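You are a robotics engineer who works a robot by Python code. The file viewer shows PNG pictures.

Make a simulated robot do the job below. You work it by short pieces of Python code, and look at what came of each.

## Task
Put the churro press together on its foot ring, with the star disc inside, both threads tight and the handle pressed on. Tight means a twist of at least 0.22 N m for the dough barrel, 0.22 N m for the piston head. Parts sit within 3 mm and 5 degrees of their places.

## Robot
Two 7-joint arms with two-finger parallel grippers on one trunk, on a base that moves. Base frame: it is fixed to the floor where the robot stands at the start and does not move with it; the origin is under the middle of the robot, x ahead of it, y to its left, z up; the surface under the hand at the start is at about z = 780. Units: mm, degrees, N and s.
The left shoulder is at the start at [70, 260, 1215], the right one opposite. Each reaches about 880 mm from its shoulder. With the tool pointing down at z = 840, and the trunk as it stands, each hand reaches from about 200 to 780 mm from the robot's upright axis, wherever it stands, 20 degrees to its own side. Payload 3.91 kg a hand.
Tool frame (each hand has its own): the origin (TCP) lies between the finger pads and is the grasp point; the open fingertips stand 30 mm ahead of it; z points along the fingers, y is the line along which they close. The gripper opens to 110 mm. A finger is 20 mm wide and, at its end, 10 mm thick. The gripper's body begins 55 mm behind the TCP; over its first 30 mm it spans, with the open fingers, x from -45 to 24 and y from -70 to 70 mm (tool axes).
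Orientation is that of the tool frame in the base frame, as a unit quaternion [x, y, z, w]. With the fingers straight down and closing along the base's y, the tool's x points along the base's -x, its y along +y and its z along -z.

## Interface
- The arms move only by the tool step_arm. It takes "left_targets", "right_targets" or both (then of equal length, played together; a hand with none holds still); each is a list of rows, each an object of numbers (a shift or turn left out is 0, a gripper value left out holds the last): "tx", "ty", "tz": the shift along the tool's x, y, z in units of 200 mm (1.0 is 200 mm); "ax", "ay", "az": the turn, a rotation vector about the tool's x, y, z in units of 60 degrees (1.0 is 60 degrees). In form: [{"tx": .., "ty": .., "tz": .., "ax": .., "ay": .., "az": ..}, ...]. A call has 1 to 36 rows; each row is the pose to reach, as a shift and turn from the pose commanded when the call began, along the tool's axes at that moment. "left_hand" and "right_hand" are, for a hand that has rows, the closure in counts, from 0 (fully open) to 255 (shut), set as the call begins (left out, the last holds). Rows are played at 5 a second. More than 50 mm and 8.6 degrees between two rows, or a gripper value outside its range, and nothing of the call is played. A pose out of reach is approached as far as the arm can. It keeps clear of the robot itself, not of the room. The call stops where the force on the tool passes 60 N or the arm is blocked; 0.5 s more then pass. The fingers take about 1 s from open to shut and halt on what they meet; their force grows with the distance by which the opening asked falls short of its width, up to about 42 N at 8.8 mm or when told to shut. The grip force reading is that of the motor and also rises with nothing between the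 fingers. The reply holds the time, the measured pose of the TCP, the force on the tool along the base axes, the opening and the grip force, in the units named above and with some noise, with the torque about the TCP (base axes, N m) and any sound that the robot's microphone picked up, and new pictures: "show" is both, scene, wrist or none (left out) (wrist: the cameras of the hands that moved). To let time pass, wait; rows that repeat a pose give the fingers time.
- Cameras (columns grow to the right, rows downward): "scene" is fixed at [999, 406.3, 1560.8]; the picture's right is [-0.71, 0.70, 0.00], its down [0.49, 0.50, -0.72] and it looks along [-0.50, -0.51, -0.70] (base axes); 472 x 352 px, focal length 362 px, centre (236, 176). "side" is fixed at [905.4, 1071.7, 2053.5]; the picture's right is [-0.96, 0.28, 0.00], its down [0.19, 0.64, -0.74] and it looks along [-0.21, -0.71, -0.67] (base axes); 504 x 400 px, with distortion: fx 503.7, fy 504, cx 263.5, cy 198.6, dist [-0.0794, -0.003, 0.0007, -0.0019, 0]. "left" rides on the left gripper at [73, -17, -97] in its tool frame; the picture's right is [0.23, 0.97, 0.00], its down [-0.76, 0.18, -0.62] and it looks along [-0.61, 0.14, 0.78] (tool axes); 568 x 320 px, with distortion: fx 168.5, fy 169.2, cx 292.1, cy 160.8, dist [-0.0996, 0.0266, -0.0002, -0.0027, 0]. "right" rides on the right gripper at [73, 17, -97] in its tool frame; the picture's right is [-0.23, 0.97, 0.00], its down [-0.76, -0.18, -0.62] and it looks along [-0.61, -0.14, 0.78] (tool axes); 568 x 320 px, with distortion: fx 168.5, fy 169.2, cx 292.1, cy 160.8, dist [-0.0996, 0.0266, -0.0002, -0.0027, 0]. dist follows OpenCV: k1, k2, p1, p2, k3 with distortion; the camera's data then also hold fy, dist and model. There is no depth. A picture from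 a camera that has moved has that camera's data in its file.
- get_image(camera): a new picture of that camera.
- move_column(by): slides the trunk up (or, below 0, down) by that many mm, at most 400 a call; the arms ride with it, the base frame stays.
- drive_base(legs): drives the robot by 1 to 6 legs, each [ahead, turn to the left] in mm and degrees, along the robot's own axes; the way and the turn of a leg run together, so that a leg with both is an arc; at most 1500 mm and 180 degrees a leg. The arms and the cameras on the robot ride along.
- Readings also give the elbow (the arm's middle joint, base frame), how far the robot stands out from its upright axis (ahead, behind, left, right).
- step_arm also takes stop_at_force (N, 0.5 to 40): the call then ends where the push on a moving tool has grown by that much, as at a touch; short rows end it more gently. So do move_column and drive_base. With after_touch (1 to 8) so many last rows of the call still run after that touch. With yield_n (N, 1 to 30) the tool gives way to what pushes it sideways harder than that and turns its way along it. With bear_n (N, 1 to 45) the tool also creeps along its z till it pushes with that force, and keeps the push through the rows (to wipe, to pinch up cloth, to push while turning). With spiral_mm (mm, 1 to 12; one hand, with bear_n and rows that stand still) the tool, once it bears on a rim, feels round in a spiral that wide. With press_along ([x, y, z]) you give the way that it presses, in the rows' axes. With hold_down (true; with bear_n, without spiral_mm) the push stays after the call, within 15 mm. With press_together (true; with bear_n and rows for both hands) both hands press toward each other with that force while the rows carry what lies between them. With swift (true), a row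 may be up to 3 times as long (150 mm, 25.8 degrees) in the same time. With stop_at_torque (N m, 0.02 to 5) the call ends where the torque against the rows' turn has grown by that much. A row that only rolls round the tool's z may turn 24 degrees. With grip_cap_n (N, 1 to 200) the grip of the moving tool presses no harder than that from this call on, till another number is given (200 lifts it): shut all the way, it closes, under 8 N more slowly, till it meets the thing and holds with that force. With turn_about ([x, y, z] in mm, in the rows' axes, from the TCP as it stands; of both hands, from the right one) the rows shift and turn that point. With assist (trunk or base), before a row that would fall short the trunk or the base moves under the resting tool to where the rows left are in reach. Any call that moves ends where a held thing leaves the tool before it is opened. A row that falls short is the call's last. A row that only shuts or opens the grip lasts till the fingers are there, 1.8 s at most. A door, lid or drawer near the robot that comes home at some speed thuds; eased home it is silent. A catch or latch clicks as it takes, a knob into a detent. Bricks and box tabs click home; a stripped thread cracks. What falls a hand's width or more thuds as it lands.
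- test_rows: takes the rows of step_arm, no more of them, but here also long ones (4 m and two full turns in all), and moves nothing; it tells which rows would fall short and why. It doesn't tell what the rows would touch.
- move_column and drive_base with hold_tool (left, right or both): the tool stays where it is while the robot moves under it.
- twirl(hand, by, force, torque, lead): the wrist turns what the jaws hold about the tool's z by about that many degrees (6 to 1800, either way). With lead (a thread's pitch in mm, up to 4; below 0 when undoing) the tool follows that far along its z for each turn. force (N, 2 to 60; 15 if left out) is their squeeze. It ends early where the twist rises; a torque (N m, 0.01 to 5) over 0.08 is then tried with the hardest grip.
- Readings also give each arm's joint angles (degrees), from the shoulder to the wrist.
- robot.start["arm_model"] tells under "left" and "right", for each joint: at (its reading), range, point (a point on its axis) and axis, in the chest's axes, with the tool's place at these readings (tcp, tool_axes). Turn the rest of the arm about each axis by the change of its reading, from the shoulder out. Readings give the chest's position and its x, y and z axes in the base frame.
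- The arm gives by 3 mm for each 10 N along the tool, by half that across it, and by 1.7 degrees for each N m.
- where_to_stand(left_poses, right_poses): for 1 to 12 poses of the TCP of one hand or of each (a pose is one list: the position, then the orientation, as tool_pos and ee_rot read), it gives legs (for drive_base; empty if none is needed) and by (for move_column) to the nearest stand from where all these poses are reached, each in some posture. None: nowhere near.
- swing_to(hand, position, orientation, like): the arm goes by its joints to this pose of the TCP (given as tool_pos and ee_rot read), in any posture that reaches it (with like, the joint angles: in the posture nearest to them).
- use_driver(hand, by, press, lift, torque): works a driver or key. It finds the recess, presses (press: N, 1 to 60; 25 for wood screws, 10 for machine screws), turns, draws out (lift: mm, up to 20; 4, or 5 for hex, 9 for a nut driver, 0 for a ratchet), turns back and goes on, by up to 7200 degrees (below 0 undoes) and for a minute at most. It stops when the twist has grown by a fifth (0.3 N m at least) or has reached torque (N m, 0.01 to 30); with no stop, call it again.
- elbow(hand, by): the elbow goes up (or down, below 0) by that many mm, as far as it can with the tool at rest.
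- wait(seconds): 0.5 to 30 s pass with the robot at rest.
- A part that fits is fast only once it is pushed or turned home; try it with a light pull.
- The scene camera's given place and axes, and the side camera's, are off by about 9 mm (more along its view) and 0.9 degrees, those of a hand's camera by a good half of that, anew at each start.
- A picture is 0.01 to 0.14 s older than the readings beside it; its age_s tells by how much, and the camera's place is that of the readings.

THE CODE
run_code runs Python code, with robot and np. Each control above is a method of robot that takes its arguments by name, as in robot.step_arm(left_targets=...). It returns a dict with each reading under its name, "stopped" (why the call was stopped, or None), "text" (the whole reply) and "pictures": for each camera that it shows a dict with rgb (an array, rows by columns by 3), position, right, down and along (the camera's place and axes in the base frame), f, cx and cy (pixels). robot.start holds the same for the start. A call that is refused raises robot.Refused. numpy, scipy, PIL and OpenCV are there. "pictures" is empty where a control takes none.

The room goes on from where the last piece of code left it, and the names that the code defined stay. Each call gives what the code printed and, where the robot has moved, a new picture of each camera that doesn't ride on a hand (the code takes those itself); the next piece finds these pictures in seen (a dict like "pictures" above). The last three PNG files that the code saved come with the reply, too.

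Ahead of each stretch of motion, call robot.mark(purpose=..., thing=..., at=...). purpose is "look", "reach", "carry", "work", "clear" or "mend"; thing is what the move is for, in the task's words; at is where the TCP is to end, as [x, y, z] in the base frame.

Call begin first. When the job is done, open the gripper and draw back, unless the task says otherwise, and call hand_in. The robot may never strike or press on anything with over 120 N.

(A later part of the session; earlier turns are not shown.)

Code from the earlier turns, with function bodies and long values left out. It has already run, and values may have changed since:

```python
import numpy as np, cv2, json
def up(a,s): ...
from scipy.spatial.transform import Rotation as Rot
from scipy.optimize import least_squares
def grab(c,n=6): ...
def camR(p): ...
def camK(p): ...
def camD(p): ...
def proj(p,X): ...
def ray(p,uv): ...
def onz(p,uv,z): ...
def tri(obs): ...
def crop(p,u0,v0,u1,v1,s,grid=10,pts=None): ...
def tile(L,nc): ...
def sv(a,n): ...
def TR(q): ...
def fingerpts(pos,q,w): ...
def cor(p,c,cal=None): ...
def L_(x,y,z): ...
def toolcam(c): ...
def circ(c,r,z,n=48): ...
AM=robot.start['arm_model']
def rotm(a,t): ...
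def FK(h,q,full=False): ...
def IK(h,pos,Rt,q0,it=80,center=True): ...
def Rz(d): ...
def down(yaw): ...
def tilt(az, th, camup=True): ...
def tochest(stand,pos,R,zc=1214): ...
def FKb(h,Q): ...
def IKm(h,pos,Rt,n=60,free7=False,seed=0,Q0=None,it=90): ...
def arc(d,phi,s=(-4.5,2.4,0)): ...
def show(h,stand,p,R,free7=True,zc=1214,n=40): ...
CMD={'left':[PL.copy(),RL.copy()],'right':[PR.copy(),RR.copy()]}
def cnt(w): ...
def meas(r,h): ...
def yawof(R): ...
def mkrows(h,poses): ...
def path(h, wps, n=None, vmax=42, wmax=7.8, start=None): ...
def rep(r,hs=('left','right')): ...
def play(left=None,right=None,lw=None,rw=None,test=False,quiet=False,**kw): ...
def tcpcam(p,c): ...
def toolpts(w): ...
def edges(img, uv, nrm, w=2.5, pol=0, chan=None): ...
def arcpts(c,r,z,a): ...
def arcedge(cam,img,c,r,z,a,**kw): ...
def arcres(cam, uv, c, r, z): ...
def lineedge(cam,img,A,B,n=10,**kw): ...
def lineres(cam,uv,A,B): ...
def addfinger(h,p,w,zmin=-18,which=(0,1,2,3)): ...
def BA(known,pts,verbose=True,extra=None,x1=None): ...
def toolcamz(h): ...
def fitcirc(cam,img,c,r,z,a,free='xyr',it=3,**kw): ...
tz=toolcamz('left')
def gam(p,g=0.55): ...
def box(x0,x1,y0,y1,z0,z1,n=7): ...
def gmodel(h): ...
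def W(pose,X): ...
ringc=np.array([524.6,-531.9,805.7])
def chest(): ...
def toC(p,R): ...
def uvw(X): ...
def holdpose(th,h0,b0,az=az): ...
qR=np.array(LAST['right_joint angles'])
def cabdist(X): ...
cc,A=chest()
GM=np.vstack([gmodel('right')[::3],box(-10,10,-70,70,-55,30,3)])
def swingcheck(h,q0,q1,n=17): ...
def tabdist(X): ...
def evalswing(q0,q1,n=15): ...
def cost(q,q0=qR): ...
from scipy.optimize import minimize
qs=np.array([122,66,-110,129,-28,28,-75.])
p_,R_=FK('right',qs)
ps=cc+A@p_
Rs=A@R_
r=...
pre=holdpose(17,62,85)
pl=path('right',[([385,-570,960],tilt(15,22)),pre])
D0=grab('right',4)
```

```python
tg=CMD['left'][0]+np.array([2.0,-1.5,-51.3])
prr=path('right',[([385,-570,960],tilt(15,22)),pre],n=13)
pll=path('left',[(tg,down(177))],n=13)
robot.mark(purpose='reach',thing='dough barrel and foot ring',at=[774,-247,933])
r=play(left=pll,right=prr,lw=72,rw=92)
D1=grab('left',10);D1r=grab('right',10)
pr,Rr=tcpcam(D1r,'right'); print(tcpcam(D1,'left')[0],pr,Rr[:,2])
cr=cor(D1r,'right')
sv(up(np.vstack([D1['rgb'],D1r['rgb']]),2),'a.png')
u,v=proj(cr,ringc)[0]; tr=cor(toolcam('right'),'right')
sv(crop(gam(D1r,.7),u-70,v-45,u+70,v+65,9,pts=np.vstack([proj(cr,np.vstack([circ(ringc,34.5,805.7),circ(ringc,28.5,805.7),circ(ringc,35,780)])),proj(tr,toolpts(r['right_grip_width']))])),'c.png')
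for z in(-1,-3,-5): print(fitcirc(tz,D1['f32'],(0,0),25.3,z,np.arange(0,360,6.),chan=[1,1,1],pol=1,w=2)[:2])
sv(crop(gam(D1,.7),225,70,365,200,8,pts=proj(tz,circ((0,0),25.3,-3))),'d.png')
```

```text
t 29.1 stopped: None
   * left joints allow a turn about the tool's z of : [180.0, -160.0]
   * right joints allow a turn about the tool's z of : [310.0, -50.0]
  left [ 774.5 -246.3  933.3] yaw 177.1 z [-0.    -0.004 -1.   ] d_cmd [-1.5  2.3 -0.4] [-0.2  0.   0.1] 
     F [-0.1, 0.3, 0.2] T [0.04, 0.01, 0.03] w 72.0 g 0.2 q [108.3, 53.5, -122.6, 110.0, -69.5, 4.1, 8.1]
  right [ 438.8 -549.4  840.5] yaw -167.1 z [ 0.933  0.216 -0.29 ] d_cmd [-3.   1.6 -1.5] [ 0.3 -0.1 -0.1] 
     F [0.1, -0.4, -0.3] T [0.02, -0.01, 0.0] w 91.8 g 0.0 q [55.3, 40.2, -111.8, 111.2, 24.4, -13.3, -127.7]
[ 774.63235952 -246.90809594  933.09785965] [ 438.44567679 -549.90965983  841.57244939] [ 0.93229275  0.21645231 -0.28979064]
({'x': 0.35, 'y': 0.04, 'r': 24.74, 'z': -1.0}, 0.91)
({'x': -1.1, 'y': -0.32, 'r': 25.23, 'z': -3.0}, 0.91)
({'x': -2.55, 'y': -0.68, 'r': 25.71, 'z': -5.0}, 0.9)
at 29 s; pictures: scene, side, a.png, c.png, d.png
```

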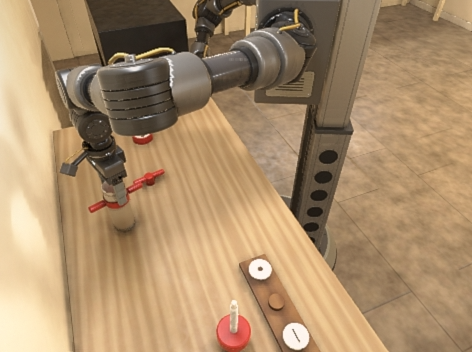

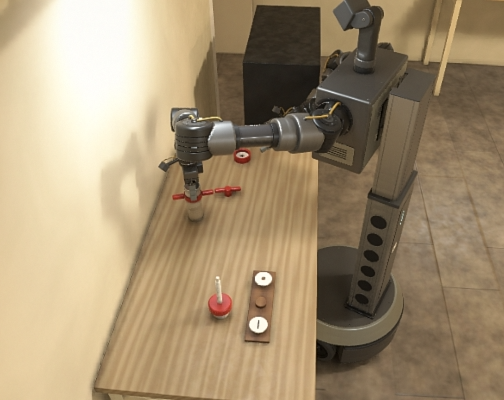

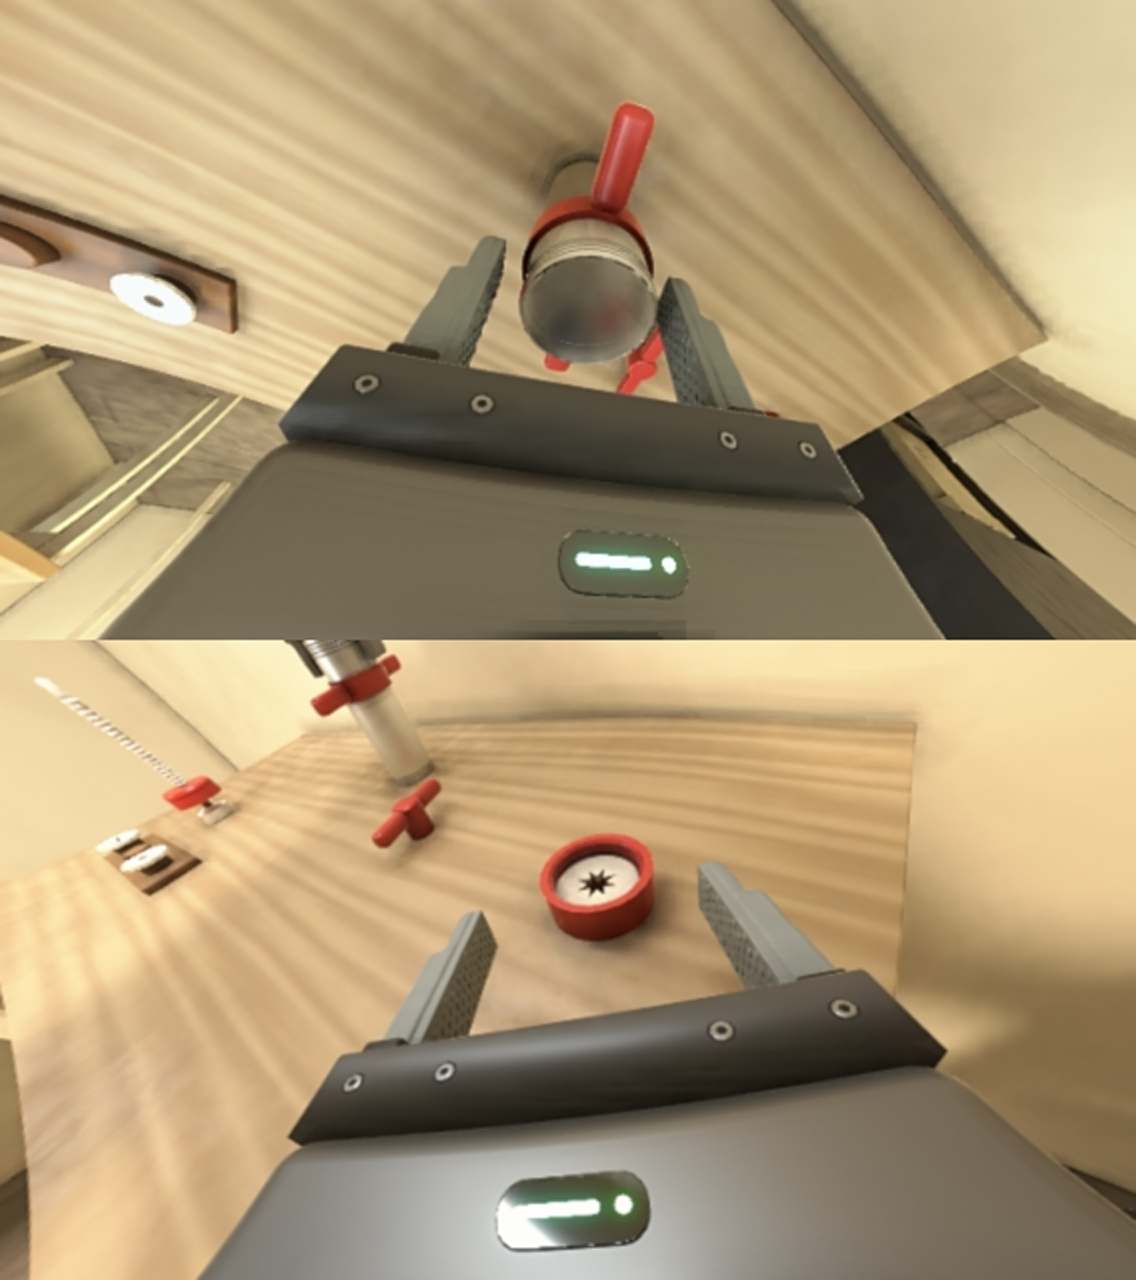

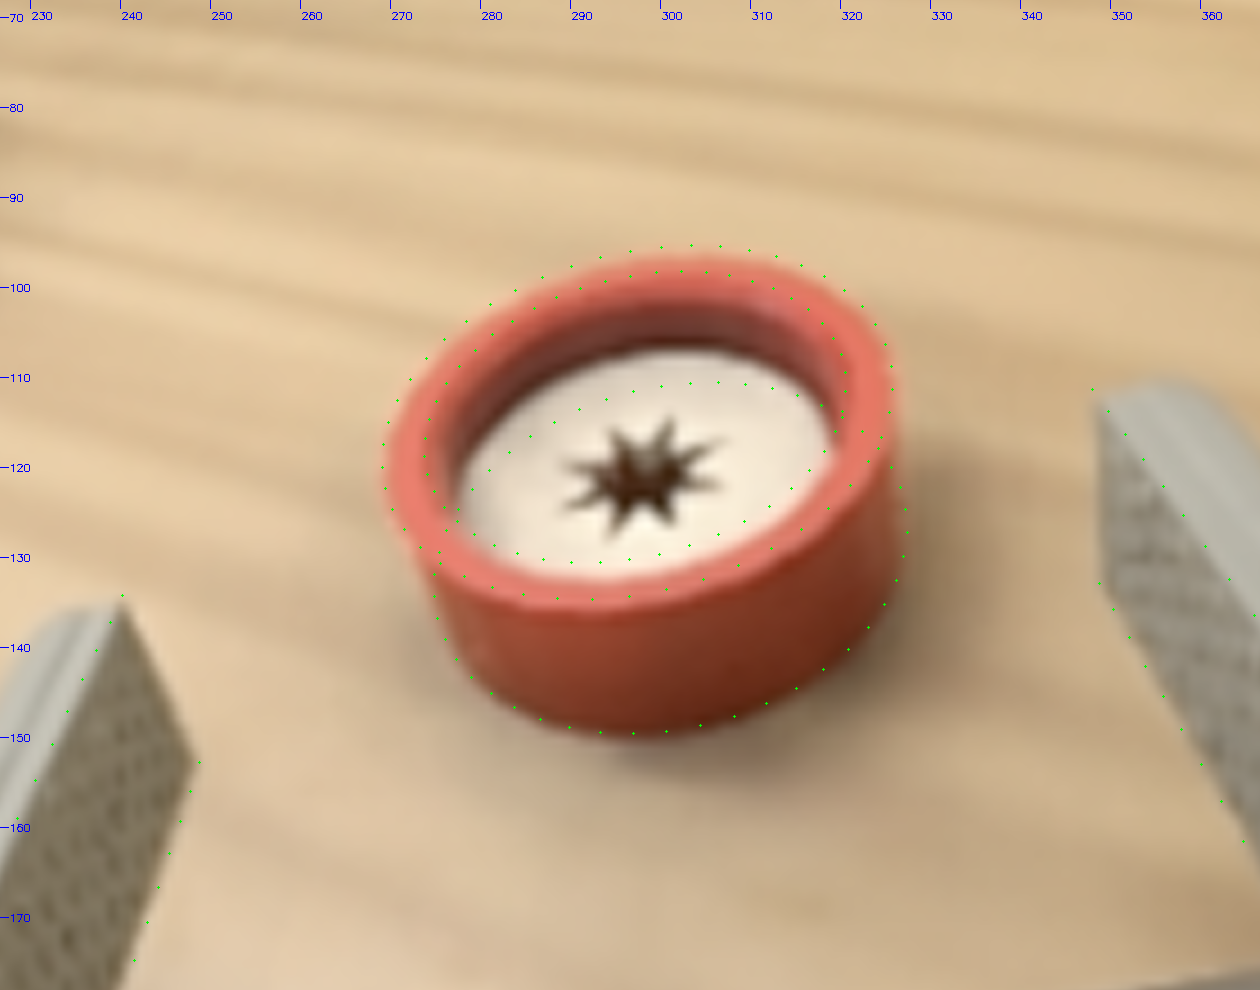

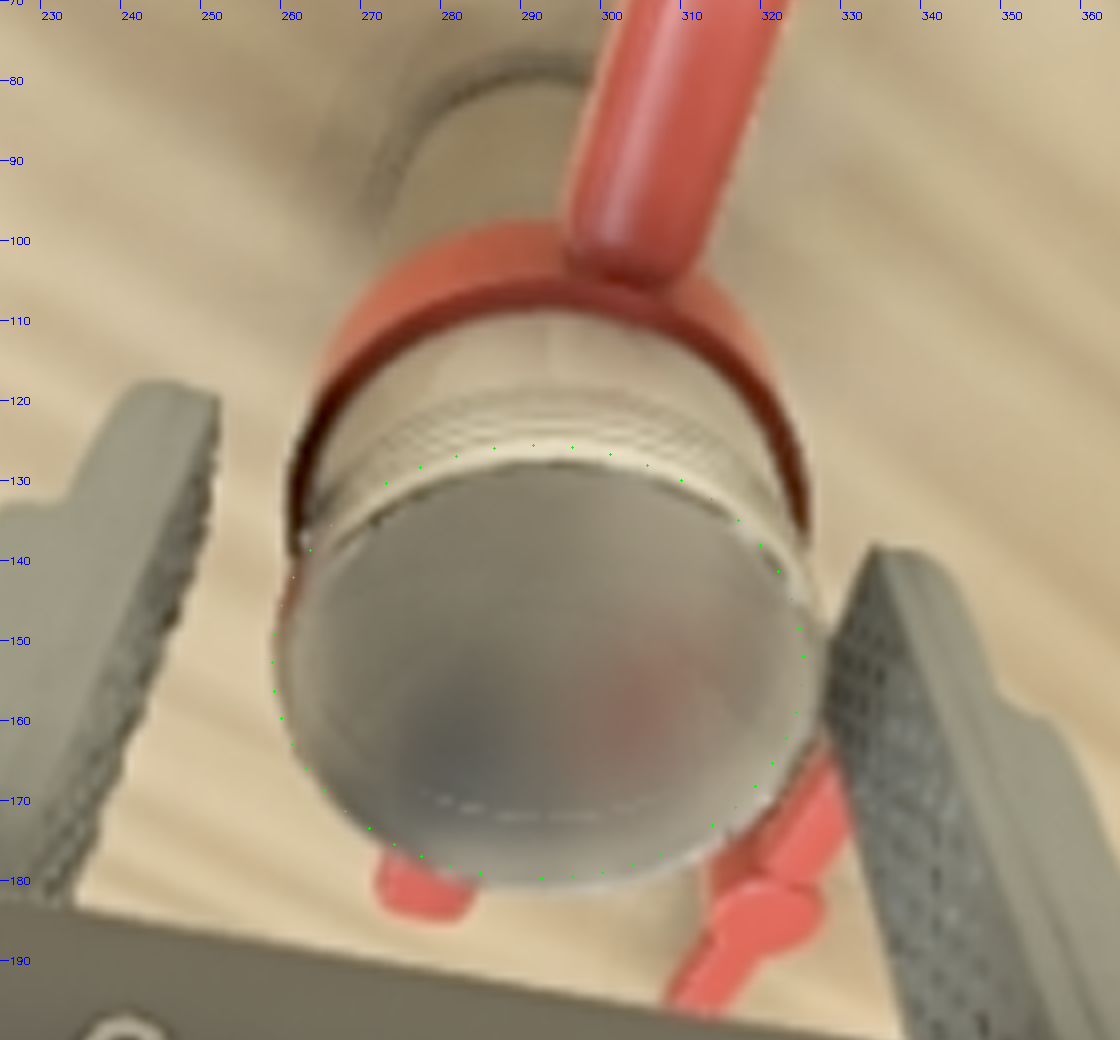

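```python
g=(D1r['f32']/255)**0.7*255
far=13+np.arange(-85,86,6.); near=193+np.arange(-70,71,6.)
for z in(803,805):
    c0=ringc[:2].copy();rr=34.3
    for it in range(3):
        U=np.vstack([arcedge(cr,g,c0,rr,z,far,chan=[0,1,0],pol=1,w=2.5)[0],arcedge(cr,g,c0,rr,z,near,chan=[1,1,1],pol=-1,w=2.5)[0]])
        s=least_squares(lambda v:arcres(cr,U,v[:2],v[2],z),[*c0,rr],loss='soft_l1',f_scale=.3); c0=s.x[:2];rr=s.x[2]
    print(z,s.x.round(2),s.fun.std().round(2))
rcR=np.r_[c0+[0.5,0.1],804.5]
print(fitcirc(cr,g,rcR,35,780,near,free='z',chan=[1,1,1],pol=1,w=2.5)[:2])
hp=holdpose(17,32,21); tgtR=CMD['right'][0]+(hp[0]+np.r_[rcR[:2]-ringc[:2],0]-(pr+meas(r,'right')[0])/2); print(tgtR)
prr=path('right',[(tgtR+[-22,-5,6],hp[1]),(tgtR,hp[1])],n=7)
tgL=CMD['left'][0]+CMD['left'][1]@np.array([-1.1,0.4,0])
robot.mark(purpose='reach',thing='foot ring',at=[504,-537,812])
r=play(left=[(tgL,down(177))],right=prr,rw=84)
D2r=grab('right',8); pr,Rr=tcpcam(D2r,'right'); print(pr)
sv(crop(gam(D2r,.7),215,80,375,200,8,pts=proj(tr,toolpts(r['right_grip_width']))),'a.png')
```

```text
803 [ 525.32 -531.87   34.68] 0.59
805 [ 522.98 -532.57   34.16] 0.59
({'x': 523.48, 'y': -532.47, 'r': 35.0, 'z': 780.15}, 0.23)
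[ 506.1756464  -538.56004395  812.9637753 ]
t 30.9 stopped: None
   * left joints allow a turn about the tool's z of : [180.0, -160.0]
   * right joints allow a turn about the tool's z of : [340.0, -60.0]
  left [ 773.8 -248.6  931.4] yaw 177.1 z [-0.    -0.004 -1.   ] d_cmd [-1.1  0.3 -2.3] [-0.2  0.   0.1] 
     F [-0.3, 0.6, -0.4] T [0.0, 0.02, 0.02] w 72.0 g 0.1 q [108.3, 53.3, -122.5, 110.1, -69.5, 4.1, 8.3]
  right [ 507.8 -538.1  810.6] yaw -167.0 z [ 0.932  0.217 -0.29 ] d_cmd [ 1.6  0.5 -2.4] [ 0.2 -0.1  0. ] 
     F [0.1, -0.1, -0.7] T [0.03, -0.02, -0.02] w 84.0 g 0.1 q [53.8, 29.4, -109.0, 97.9, 22.3, -12.0, -123.7]
[ 505.57320933 -538.95907887  811.44077609]
at 31 s; pictures: scene, side, a.png
```

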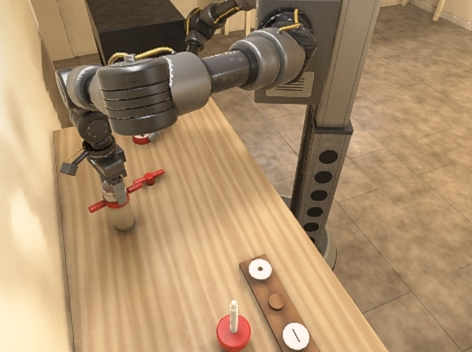

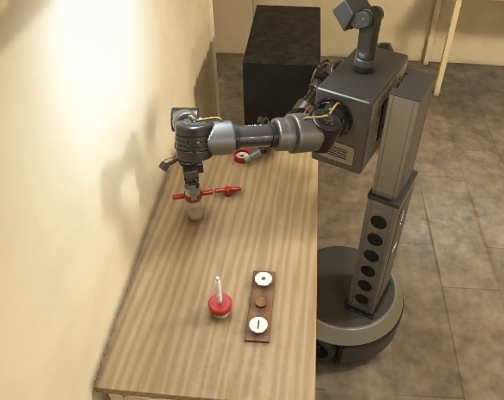

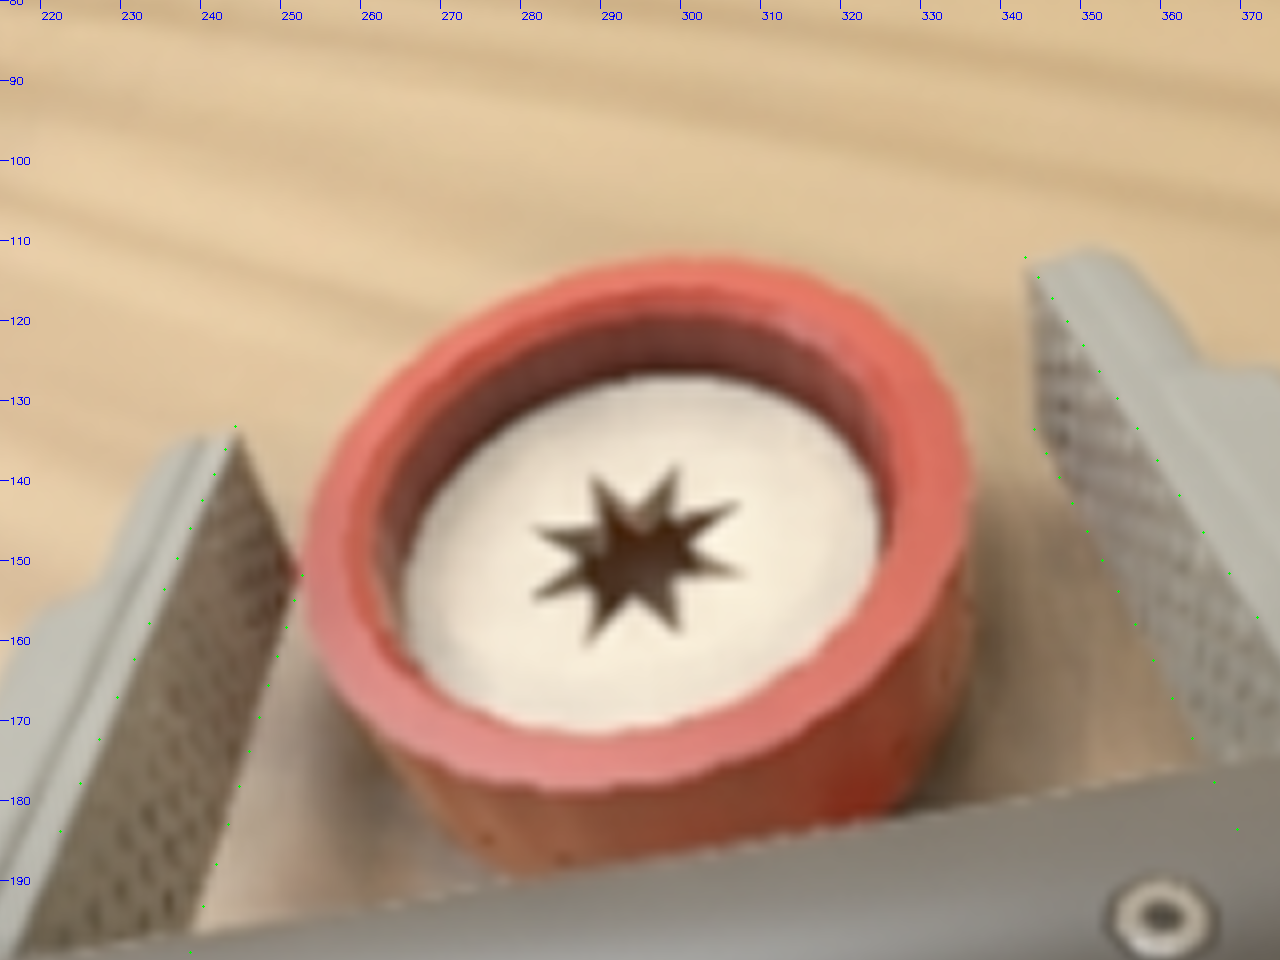

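```python
def fitring(P,c0,z,free_z=False):
    cr=cor(P,'right'); g=(P['f32']/255)**0.7*255; rr=34.4; c0=np.array(c0[:2],float)
    for it in range(3):
        U=np.vstack([arcedge(cr,g,c0,rr,z,far,chan=[0,1,0],pol=1,w=2.5)[0],arcedge(cr,g,c0,rr,z,193+np.arange(-45,46,5.),chan=[1,1,1],pol=-1,w=2.5)[0]])
        s=least_squares(lambda v:arcres(cr,U,v[:2],v[2],z),[*c0,rr],loss='soft_l1',f_scale=.3); c0=s.x[:2];rr=s.x[2]
    return s.x,s.fun.std()
for z in(803,804,805,806):
    x,e=fitring(D2r,ringc,z); print(z,x.round(2),round(e,2),'tool',(Rr.T@(np.r_[x[:2],z]-pr)).round(1))
x,e=fitring(D2r,ringc,804.5); X=W((pr,Rr),gmodel('right')); rad=np.hypot(*(X[:,:2]-x[:2]).T); m=(X[:,2]>890)&(X[:,2]<925); print('cam radius',rad[m].min(),'lowest',X[:,2].min())
```

```text
803 [ 524.85 -532.03   35.12] 0.2 tool [-2.2 -2.4 21.9]
804 [ 523.99 -532.38   34.78] 0.2 tool [-1.5 -2.3 20.7]
805 [ 523.14 -532.72   34.44] 0.2 tool [-0.8 -2.1 19.6]
806 [ 522.28 -533.07   34.1 ] 0.2 tool [-0.1 -2.  18.4]
cam radius 82.11551514730411 lowest 784.2905720087558
at 31 s; pictures: none, as the robot has not moved
```

```python
pR_,RR_=CMD['right']; tR=pR_+RR_@np.array([0,-1.8,0])-np.array([.974,.225,0])*0.8
robot.mark(purpose='reach',thing='dough barrel and foot ring',at=[774,-247,933])
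r=play(left=[tuple(CMD['left'])]*7,right=[(tR,RR_)]*7,lw=0,rw=0,grip_cap_n=38)
D3=grab('left',10);D3r=grab('right',10); pr,Rr=tcpcam(D3r,'right'); print(tcpcam(D3,'left')[0],pr)
for z in(804,805):
    x,e=fitring(D3r,ringc,z); print(z,x.round(2),round(e,2),'tool',(Rr.T@(np.r_[x[:2],z]-pr)).round(1))
sv(tile([crop(gam(D3,.7),225,70,365,200,6),crop(gam(D3r,.7),225,80,365,200,6)],2),'a.png')
```

```text
t 33.0 stopped: None
   * left_mean force : [0.05, 0.11, 0.01]
   * right_mean force : [-0.04, -0.16, 0.73]
   * left joints allow a turn about the tool's z of : [180.0, -160.0]
   * right joints allow a turn about the tool's z of : [340.0, -60.0]
  left [ 773.8 -248.9  931.5] yaw 177.1 z [-0.    -0.004 -1.   ] d_cmd [-1.1  0.  -2.2] [-0.2  0.   0.1] 
     F [0.1, -0.5, 0.0] T [0.0, -0.02, 0.0] w 54.5 g 41.5 q [108.2, 53.3, -122.4, 110.0, -69.6, 4.2, 8.3]
  right [ 505.4 -537.1  812.5] yaw -167.0 z [ 0.931  0.216 -0.294] d_cmd [ 0.4 -0.1 -0.5] [0.  0.1 0. ] 
     F [-0.2, -0.7, 0.8] T [0.01, -0.07, 0.0] w 68.6 g 41.6 q [54.5, 29.5, -110.1, 98.8, 22.9, -12.9, -123.7]
[ 774.1362411  -248.86103642  933.48822494] [ 504.44003908 -536.87634118  811.84481106]
804 [ 523.29 -532.47   34.5 ] 0.57 tool [-1.8 -0.1 20.8]
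805 [ 522.44 -532.79   34.16] 0.57 tool [-1.1  0.1 19.7]
at 33 s; pictures: scene, side, a.png
```

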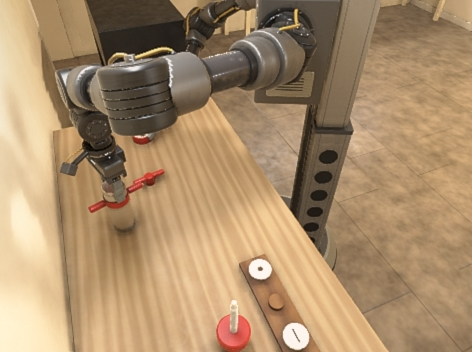

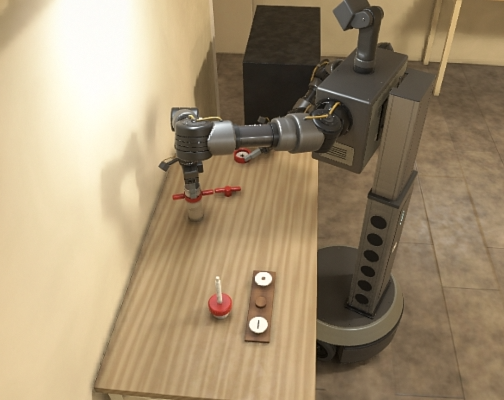

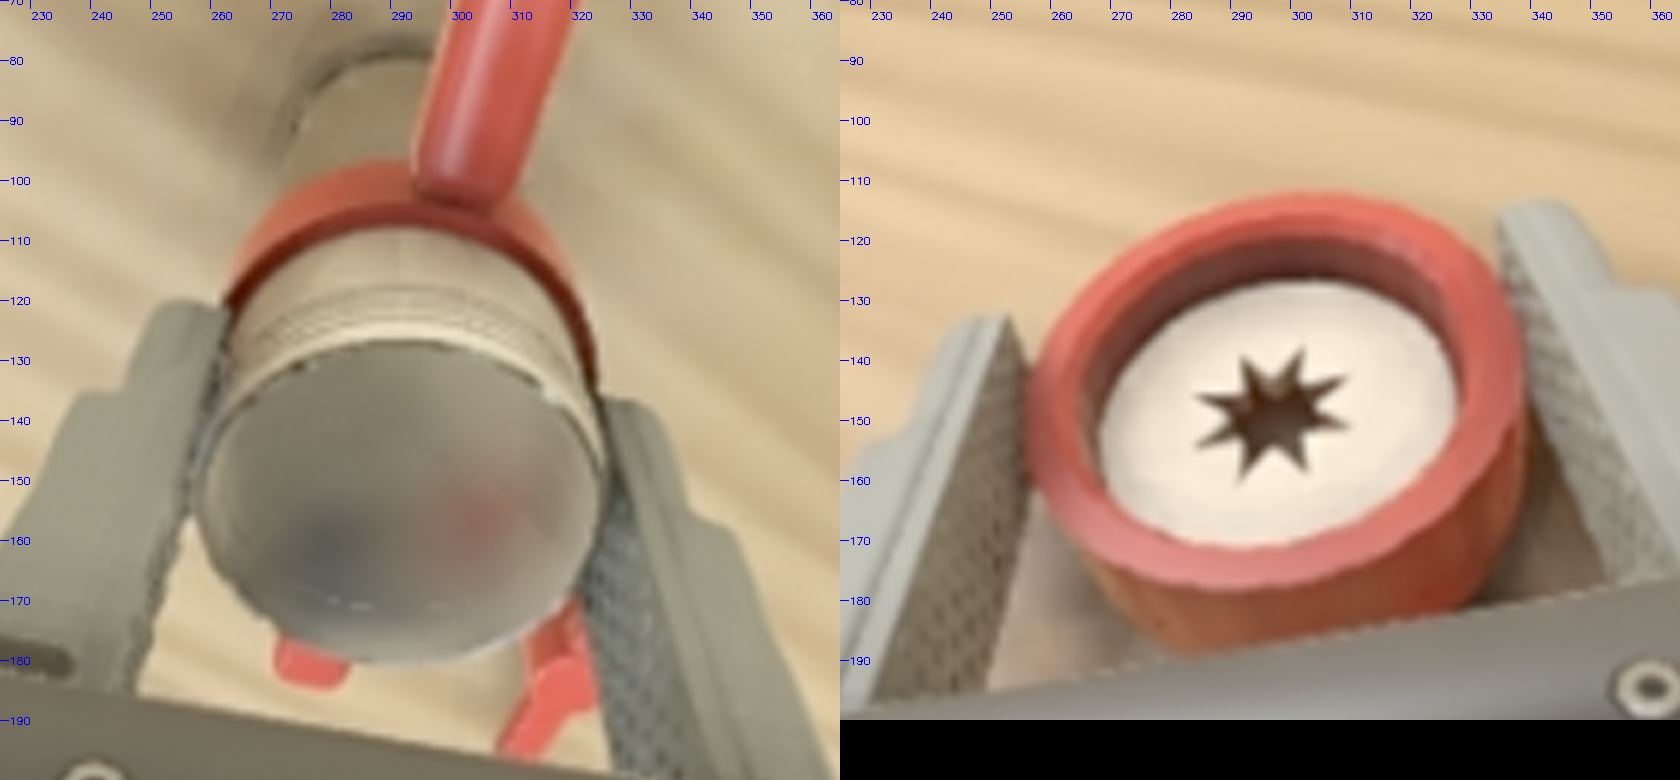

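```python
p0,R0=CMD['left']
ringc=np.array([523.8,-532.2,805.0])
hov=np.array([ringc[0]+0.3,ringc[1],p0[2]+32])
pl=path('left',[(p0+[0,0,30],down(180)),(p0+[-45,-45,62],down(200)),(hov+[40,45,32],down(265)),(hov+[0,0,14],down(280)),(hov,down(283))],vmax=36)
print(len(pl)); play(left=pl,test=True)
robot.mark(purpose='carry',thing='dough barrel',at=[524,-532,956])
r=play(left=pl)
E1=grab('left',10);E1r=grab('right',10); print(tcpcam(E1,'left')[0],tcpcam(E1r,'right')[0])
sv(up(np.vstack([E1['rgb'],E1r['rgb']]),2),'a.png')
sv(tile([crop(gam(E1,.7),245,45,345,145,9),crop(gam(E1r,.7),240,90,350,195,9)],2),'c.png')
```

```text
16
every row is in reach
t 36.7 stopped: None
   * left joints allow a turn about the tool's z of : [340.0, -20.0]
  left [ 522.1 -530.7  966.1] yaw -76.6 z [-0.002 -0.006 -1.   ] d_cmd [-2.   1.5  0.4] [-0.3  0.1  0.4] 
     F [0.3, 0.8, -1.7] T [0.05, -0.04, 0.02] w 54.5 g 41.9 q [103.8, 1.4, -108.5, 91.6, -71.1, 13.1, 150.3]
[ 522.23526954 -530.39973588  968.35800404] [ 504.24133152 -537.14175675  811.79046332]
at 37 s; pictures: scene, side, a.png, c.png
```

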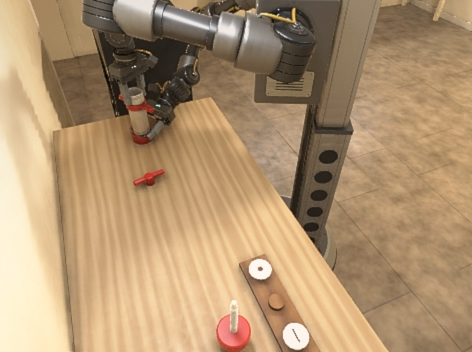

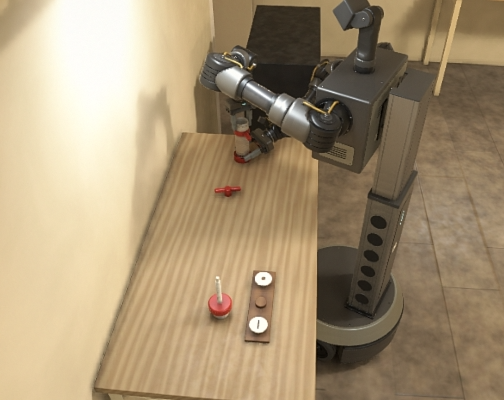

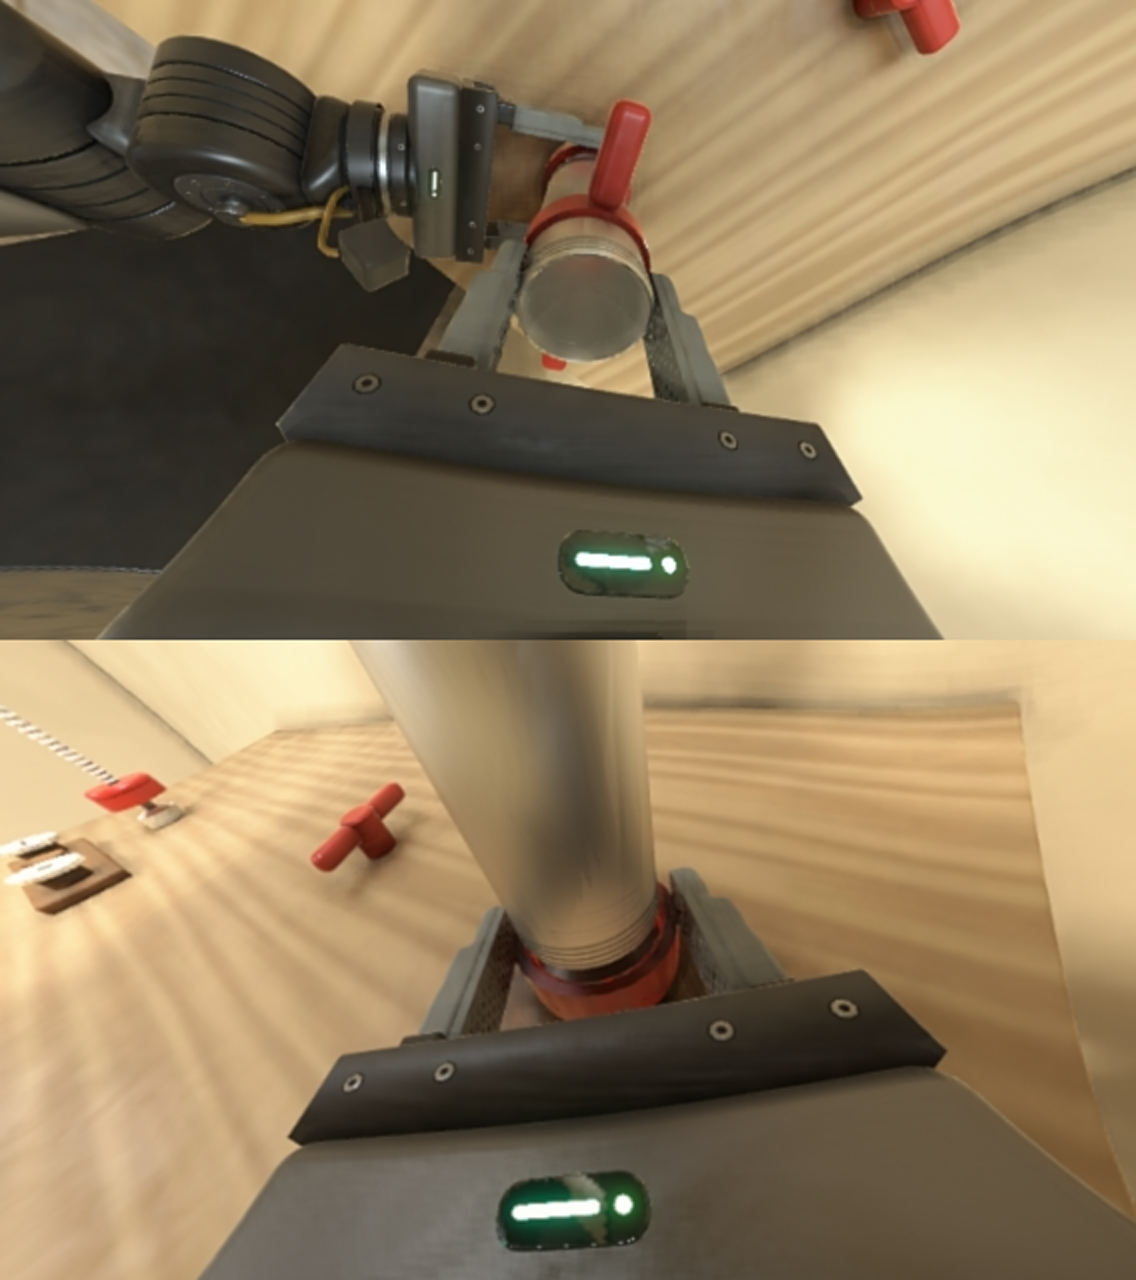

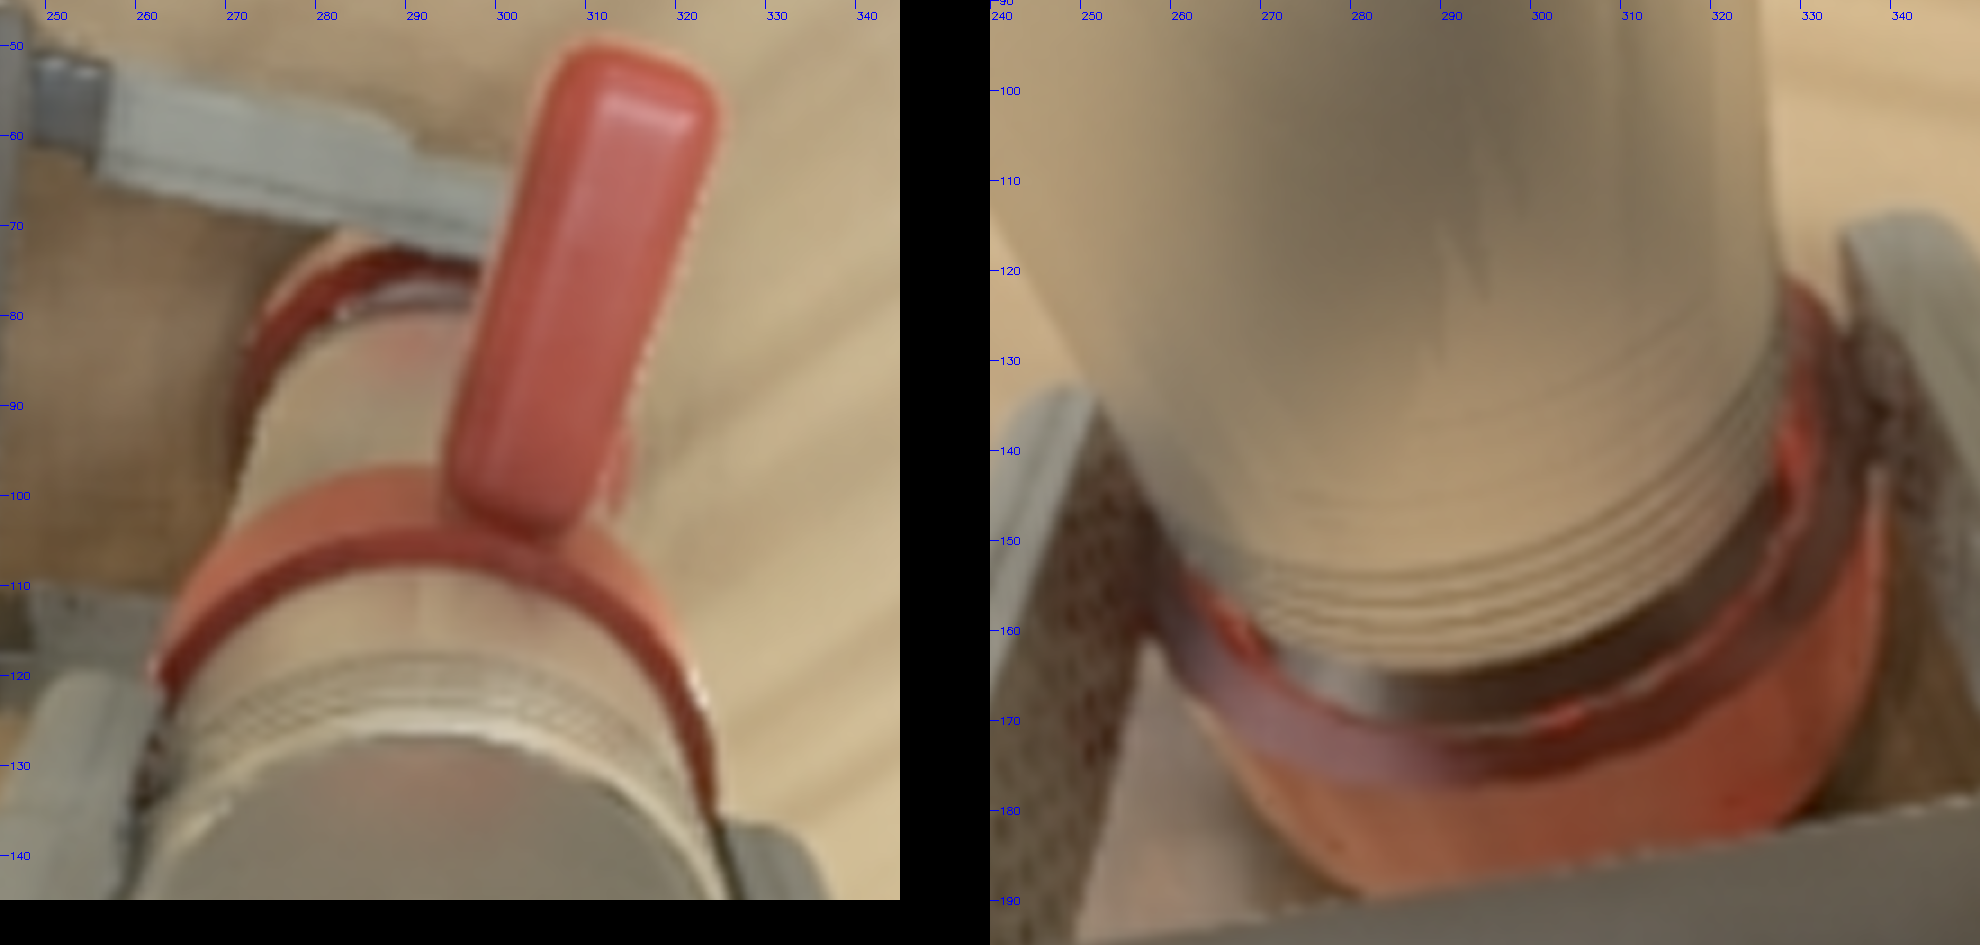

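```python
def cylsil(cam,P0,d,r,ss,side):
    d=np.array(d,float)/np.linalg.norm(d); X=np.array(P0)+np.outer(ss,d); v=cam['position']-np.array(P0); v=v-(v@d)*d; D=np.linalg.norm(v); e1=v/D; e2=np.cross(d,e1)
    n=e1*r/D+side*e2*np.sqrt(1-(r/D)**2); return X+r*n
def cyledges(cam,img,P0,d,r,ss,side,**kw):
    X=cylsil(cam,P0,d,r,ss,side); uv=proj(cam,X); t=proj(cam,X+np.array(d)*0.5)-uv; t/=np.linalg.norm(t,axis=1,keepdims=True); n=np.c_[-t[:,1],t[:,0]]
    o=uv-proj(cam,np.array(P0)+np.outer(ss,d)); n*=np.sign((n*o).sum(1))[:,None]
    return edges(img,uv,n,**kw)[0]
def cylres(cam,uv,P0,d,r,side):
    X=cylsil(cam,P0,d,r,[0,50],side); return lineres(cam,uv,X[0],X[1])
Dq=dict(E1r);Dq['f32']=D3r['f32']
for z in(804,805): print('ring',z,fitring(Dq,ringc,z))
cr=cor(E1r,'right'); g=(E1r['f32']/255)**0.7*255
for rb in(26.5,27.3):
    x=np.array([523,-531.,0,0,814])
    for it in range(3):
        P0=np.r_[x[:2],814];d=np.r_[x[2:4],1]
        Ua=cyledges(cr,g,P0,d,rb,np.linspace(22,75,14),1,w=3);Ub=cyledges(cr,g,P0,d,rb,np.linspace(22,75,14),-1,w=3)
        Uc=arcedge(cr,g,x[:2],rb-.3,x[4],193+np.arange(-40,51,6.),chan=[1,1,1],pol=-1,w=2.5)[0]
        f=lambda v:np.r_[cylres(cr,Ua,np.r_[v[:2],814],np.r_[v[2:4],1],rb,1),cylres(cr,Ub,np.r_[v[:2],814],np.r_[v[2:4],1],rb,-1),arcres(cr,Uc,v[:2],rb-.3,v[4])]
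        s=least_squares(f,x,loss='soft_l1',f_scale=.3); x=s.x
    print(rb,x.round(3),s.fun.std().round(2))
sv(crop(gam(E1r,.7),170,0,360,195,6,pts=np.vstack([Ua,Ub,Uc])),'a.png')
g=(E1['f32']/255)**0.7*255
zr=-(966.8-805)
for z in(zr-2,zr,zr+2):
    cc_=np.array([0.,0]);rr=34.5
    for it in range(3):
        U1=arcedge(tz,g,cc_,rr,z,np.r_[np.arange(15,70,5.)],chan=[1,1,1],pol=1,w=2)[0]
        U2=arcedge(tz,g,cc_,rr,z,np.r_[np.arange(-100,-78,4.)],chan=[1,-1,0],pol=-1,w=2)[0]
        s=least_squares(lambda v:arcres(tz,np.vstack([U1,U2]),v[:2],rr,z),cc_,loss='soft_l1',f_scale=.3);cc_=s.x
    print('ring in left',z,cc_.round(2),s.fun.std().round(2))
ob,e,U3=fitcirc(tz,g,(0,0),27,-153,np.arange(5,75,5.),free='xy',chan=[1,1,1],pol=-1,w=2); print('barrel foot in left',ob,e)
oc,e,U4=fitcirc(tz,g,(0,0),27,-36,np.r_[np.arange(-70,71,5.)],free='xy',chan=[1,1,1],pol=-1,w=2); print('barrel at collar',oc,e)
for z in(-3,-5,-7): ot,e,U5=fitcirc(tz,g,(0,0),27,z,np.r_[np.arange(110,251,5.),np.arange(-50,50,5.)*0+180],free='xyr',w=1.5); print('top',ot,e)
sv(crop(gam(E1,.7),245,55,345,190,9,pts=np.vstack([U1,U2,U3,U4,U5])),'c.png')
```

```text
ring 804 (array([ 523.05004361, -532.71386716,   34.4920388 ]), np.float64(0.5676347569955857))
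ring 805 (array([ 522.19738907, -533.03458576,   34.15563758]), np.float64(0.5679022054920397))
26.5 [ 5.19358e+02 -5.33531e+02  1.70000e-02  8.00000e-03  8.21724e+02] 1.08
27.3 [ 5.22525e+02 -5.32560e+02  6.00000e-03  8.00000e-03  8.11515e+02] 0.51
ring in left -163.79999999999995 [-2.45 -1.63] 0.4
ring in left -161.79999999999995 [-2.32 -1.36] 0.36
ring in left -159.79999999999995 [-2.2  -1.06] 0.33
barrel foot in left {'x': 1.54, 'y': -1.37, 'r': 27.0, 'z': -153.0} 0.4
barrel at collar {'x': -1.69, 'y': -0.08, 'r': 27.0, 'z': -36.0} 0.34
top {'x': 1.33, 'y': 0.81, 'r': 26.8, 'z': -3.0} 0.56
top {'x': 0.11, 'y': 0.55, 'r': 27.51, 'z': -5.0} 0.56
top {'x': -1.49, 'y': 0.19, 'r': 27.87, 'z': -7.0} 0.58
at 37 s; pictures: a.png, c.png
```

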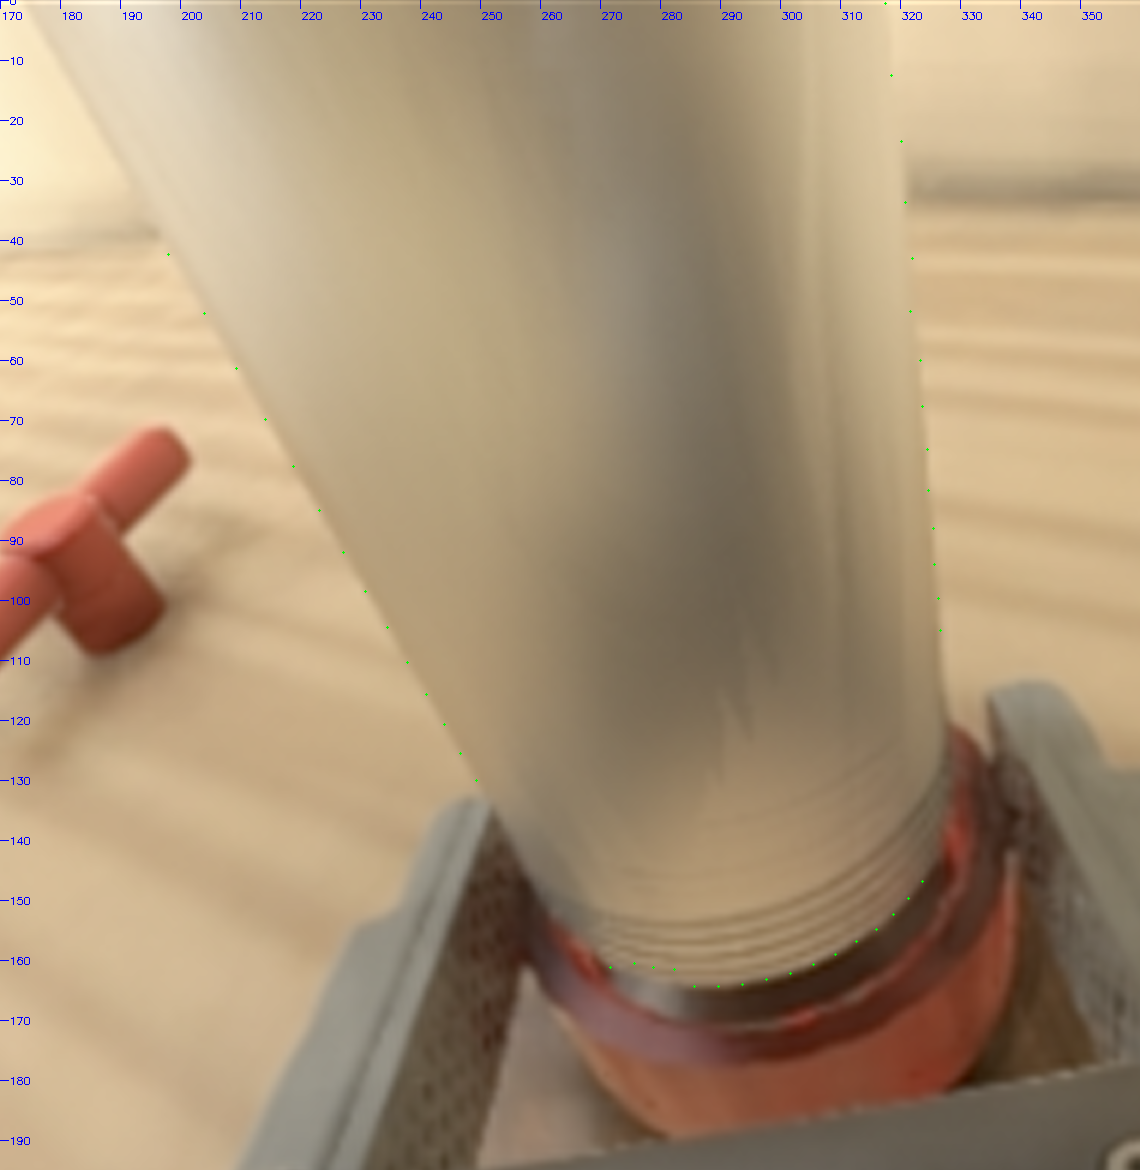

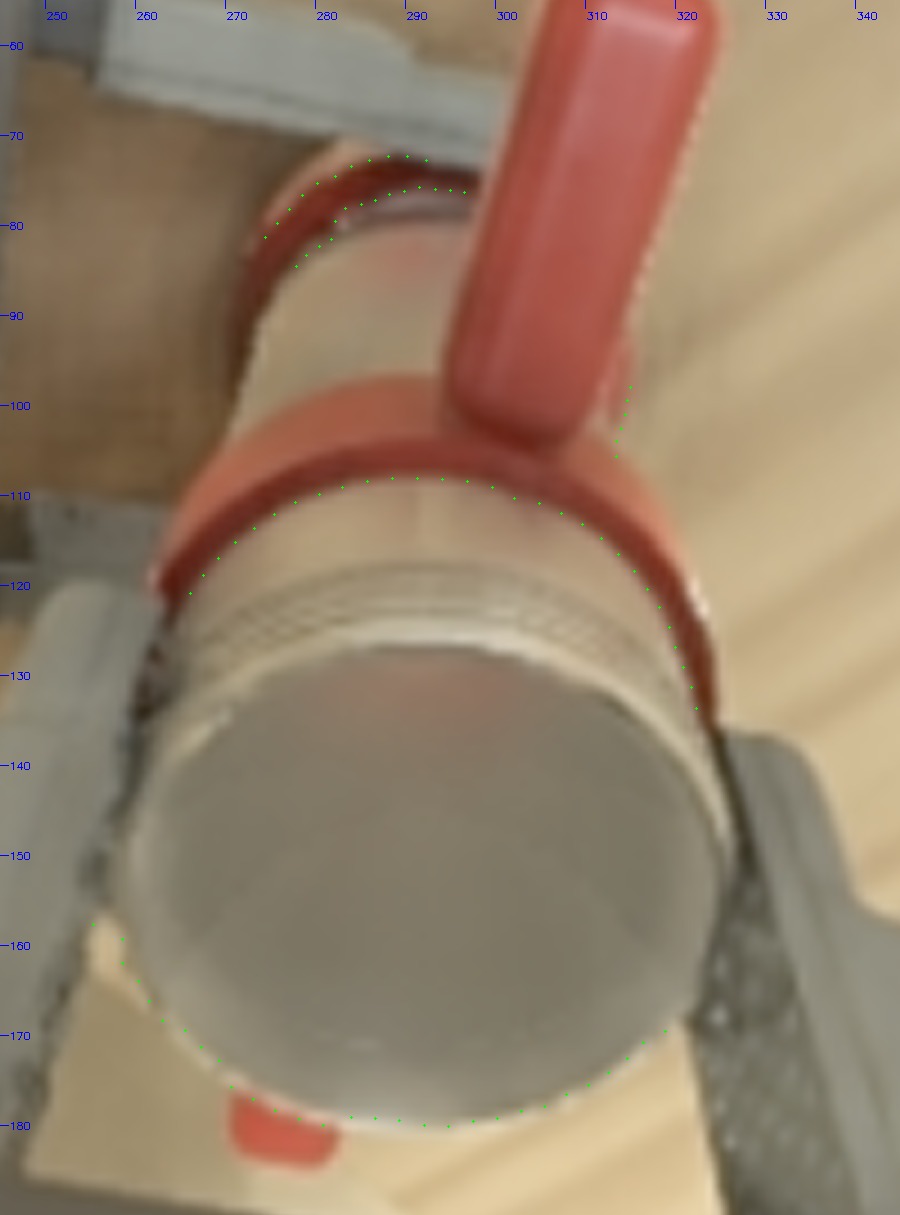

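```python
p0,R0=CMD['left']; Rc=Rot.from_rotvec(np.cross([0.003,0.0065,1],[0,0,1])).as_matrix()
foot=p0+[0,0,-153]; p1=foot+Rc@(p0-foot)+[0.4,-0.2,0]; R1=Rc@R0; print(p1-p0)
rows=[(p1+[0,0,-z],R1) for z in(2,5,7,9,10.5,12,13.5,15,16.5,18,19.5)]
r=play(left=rows,stop_at_force=4)
print(r['right_ft_force'],r['right_wrist_torque'])
E2r=grab('right',8);E2=grab('left',6); print(tcpcam(E2,'left')[0])
sv(tile([crop(gam(E2,.7),245,45,345,145,8),crop(gam(E2r,.7),240,90,350,195,8)],2),'c.png')
```

```text
[-0.05899608 -1.19449151 -0.00392061]
t 38.7 stopped: stopped in row 7 (left hand): the force on the tool changed by as much as was asked; the commanded pose now lies on the row's line, as far along as the tool got
   * left joints allow a turn about the tool's z of : [340.0, -20.0]
   * stopped in row 7 (left hand) : the force on the tool changed by as much as was asked; the commanded pose now lies on the row's line, as far along as the tool got
  left [ 524.2 -533.3  957. ] yaw -76.8 z [ 0.  0. -1.] d_cmd [ 0.2  0.1 10.8] [-0.4  0.2  0.2] 
     F [-1.0, -0.6, -3.2] T [0.07, 0.05, 0.02] w 54.5 g 42.0 q [102.7, 0.6, -109.2, 90.1, -71.0, 12.7, 149.4]
[0.4, 0.0, 1.1] [0.0, -0.01, 0.02]
[ 523.50648973 -532.56517623  958.20895192]
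at 39 s; pictures: scene, side, c.png
```

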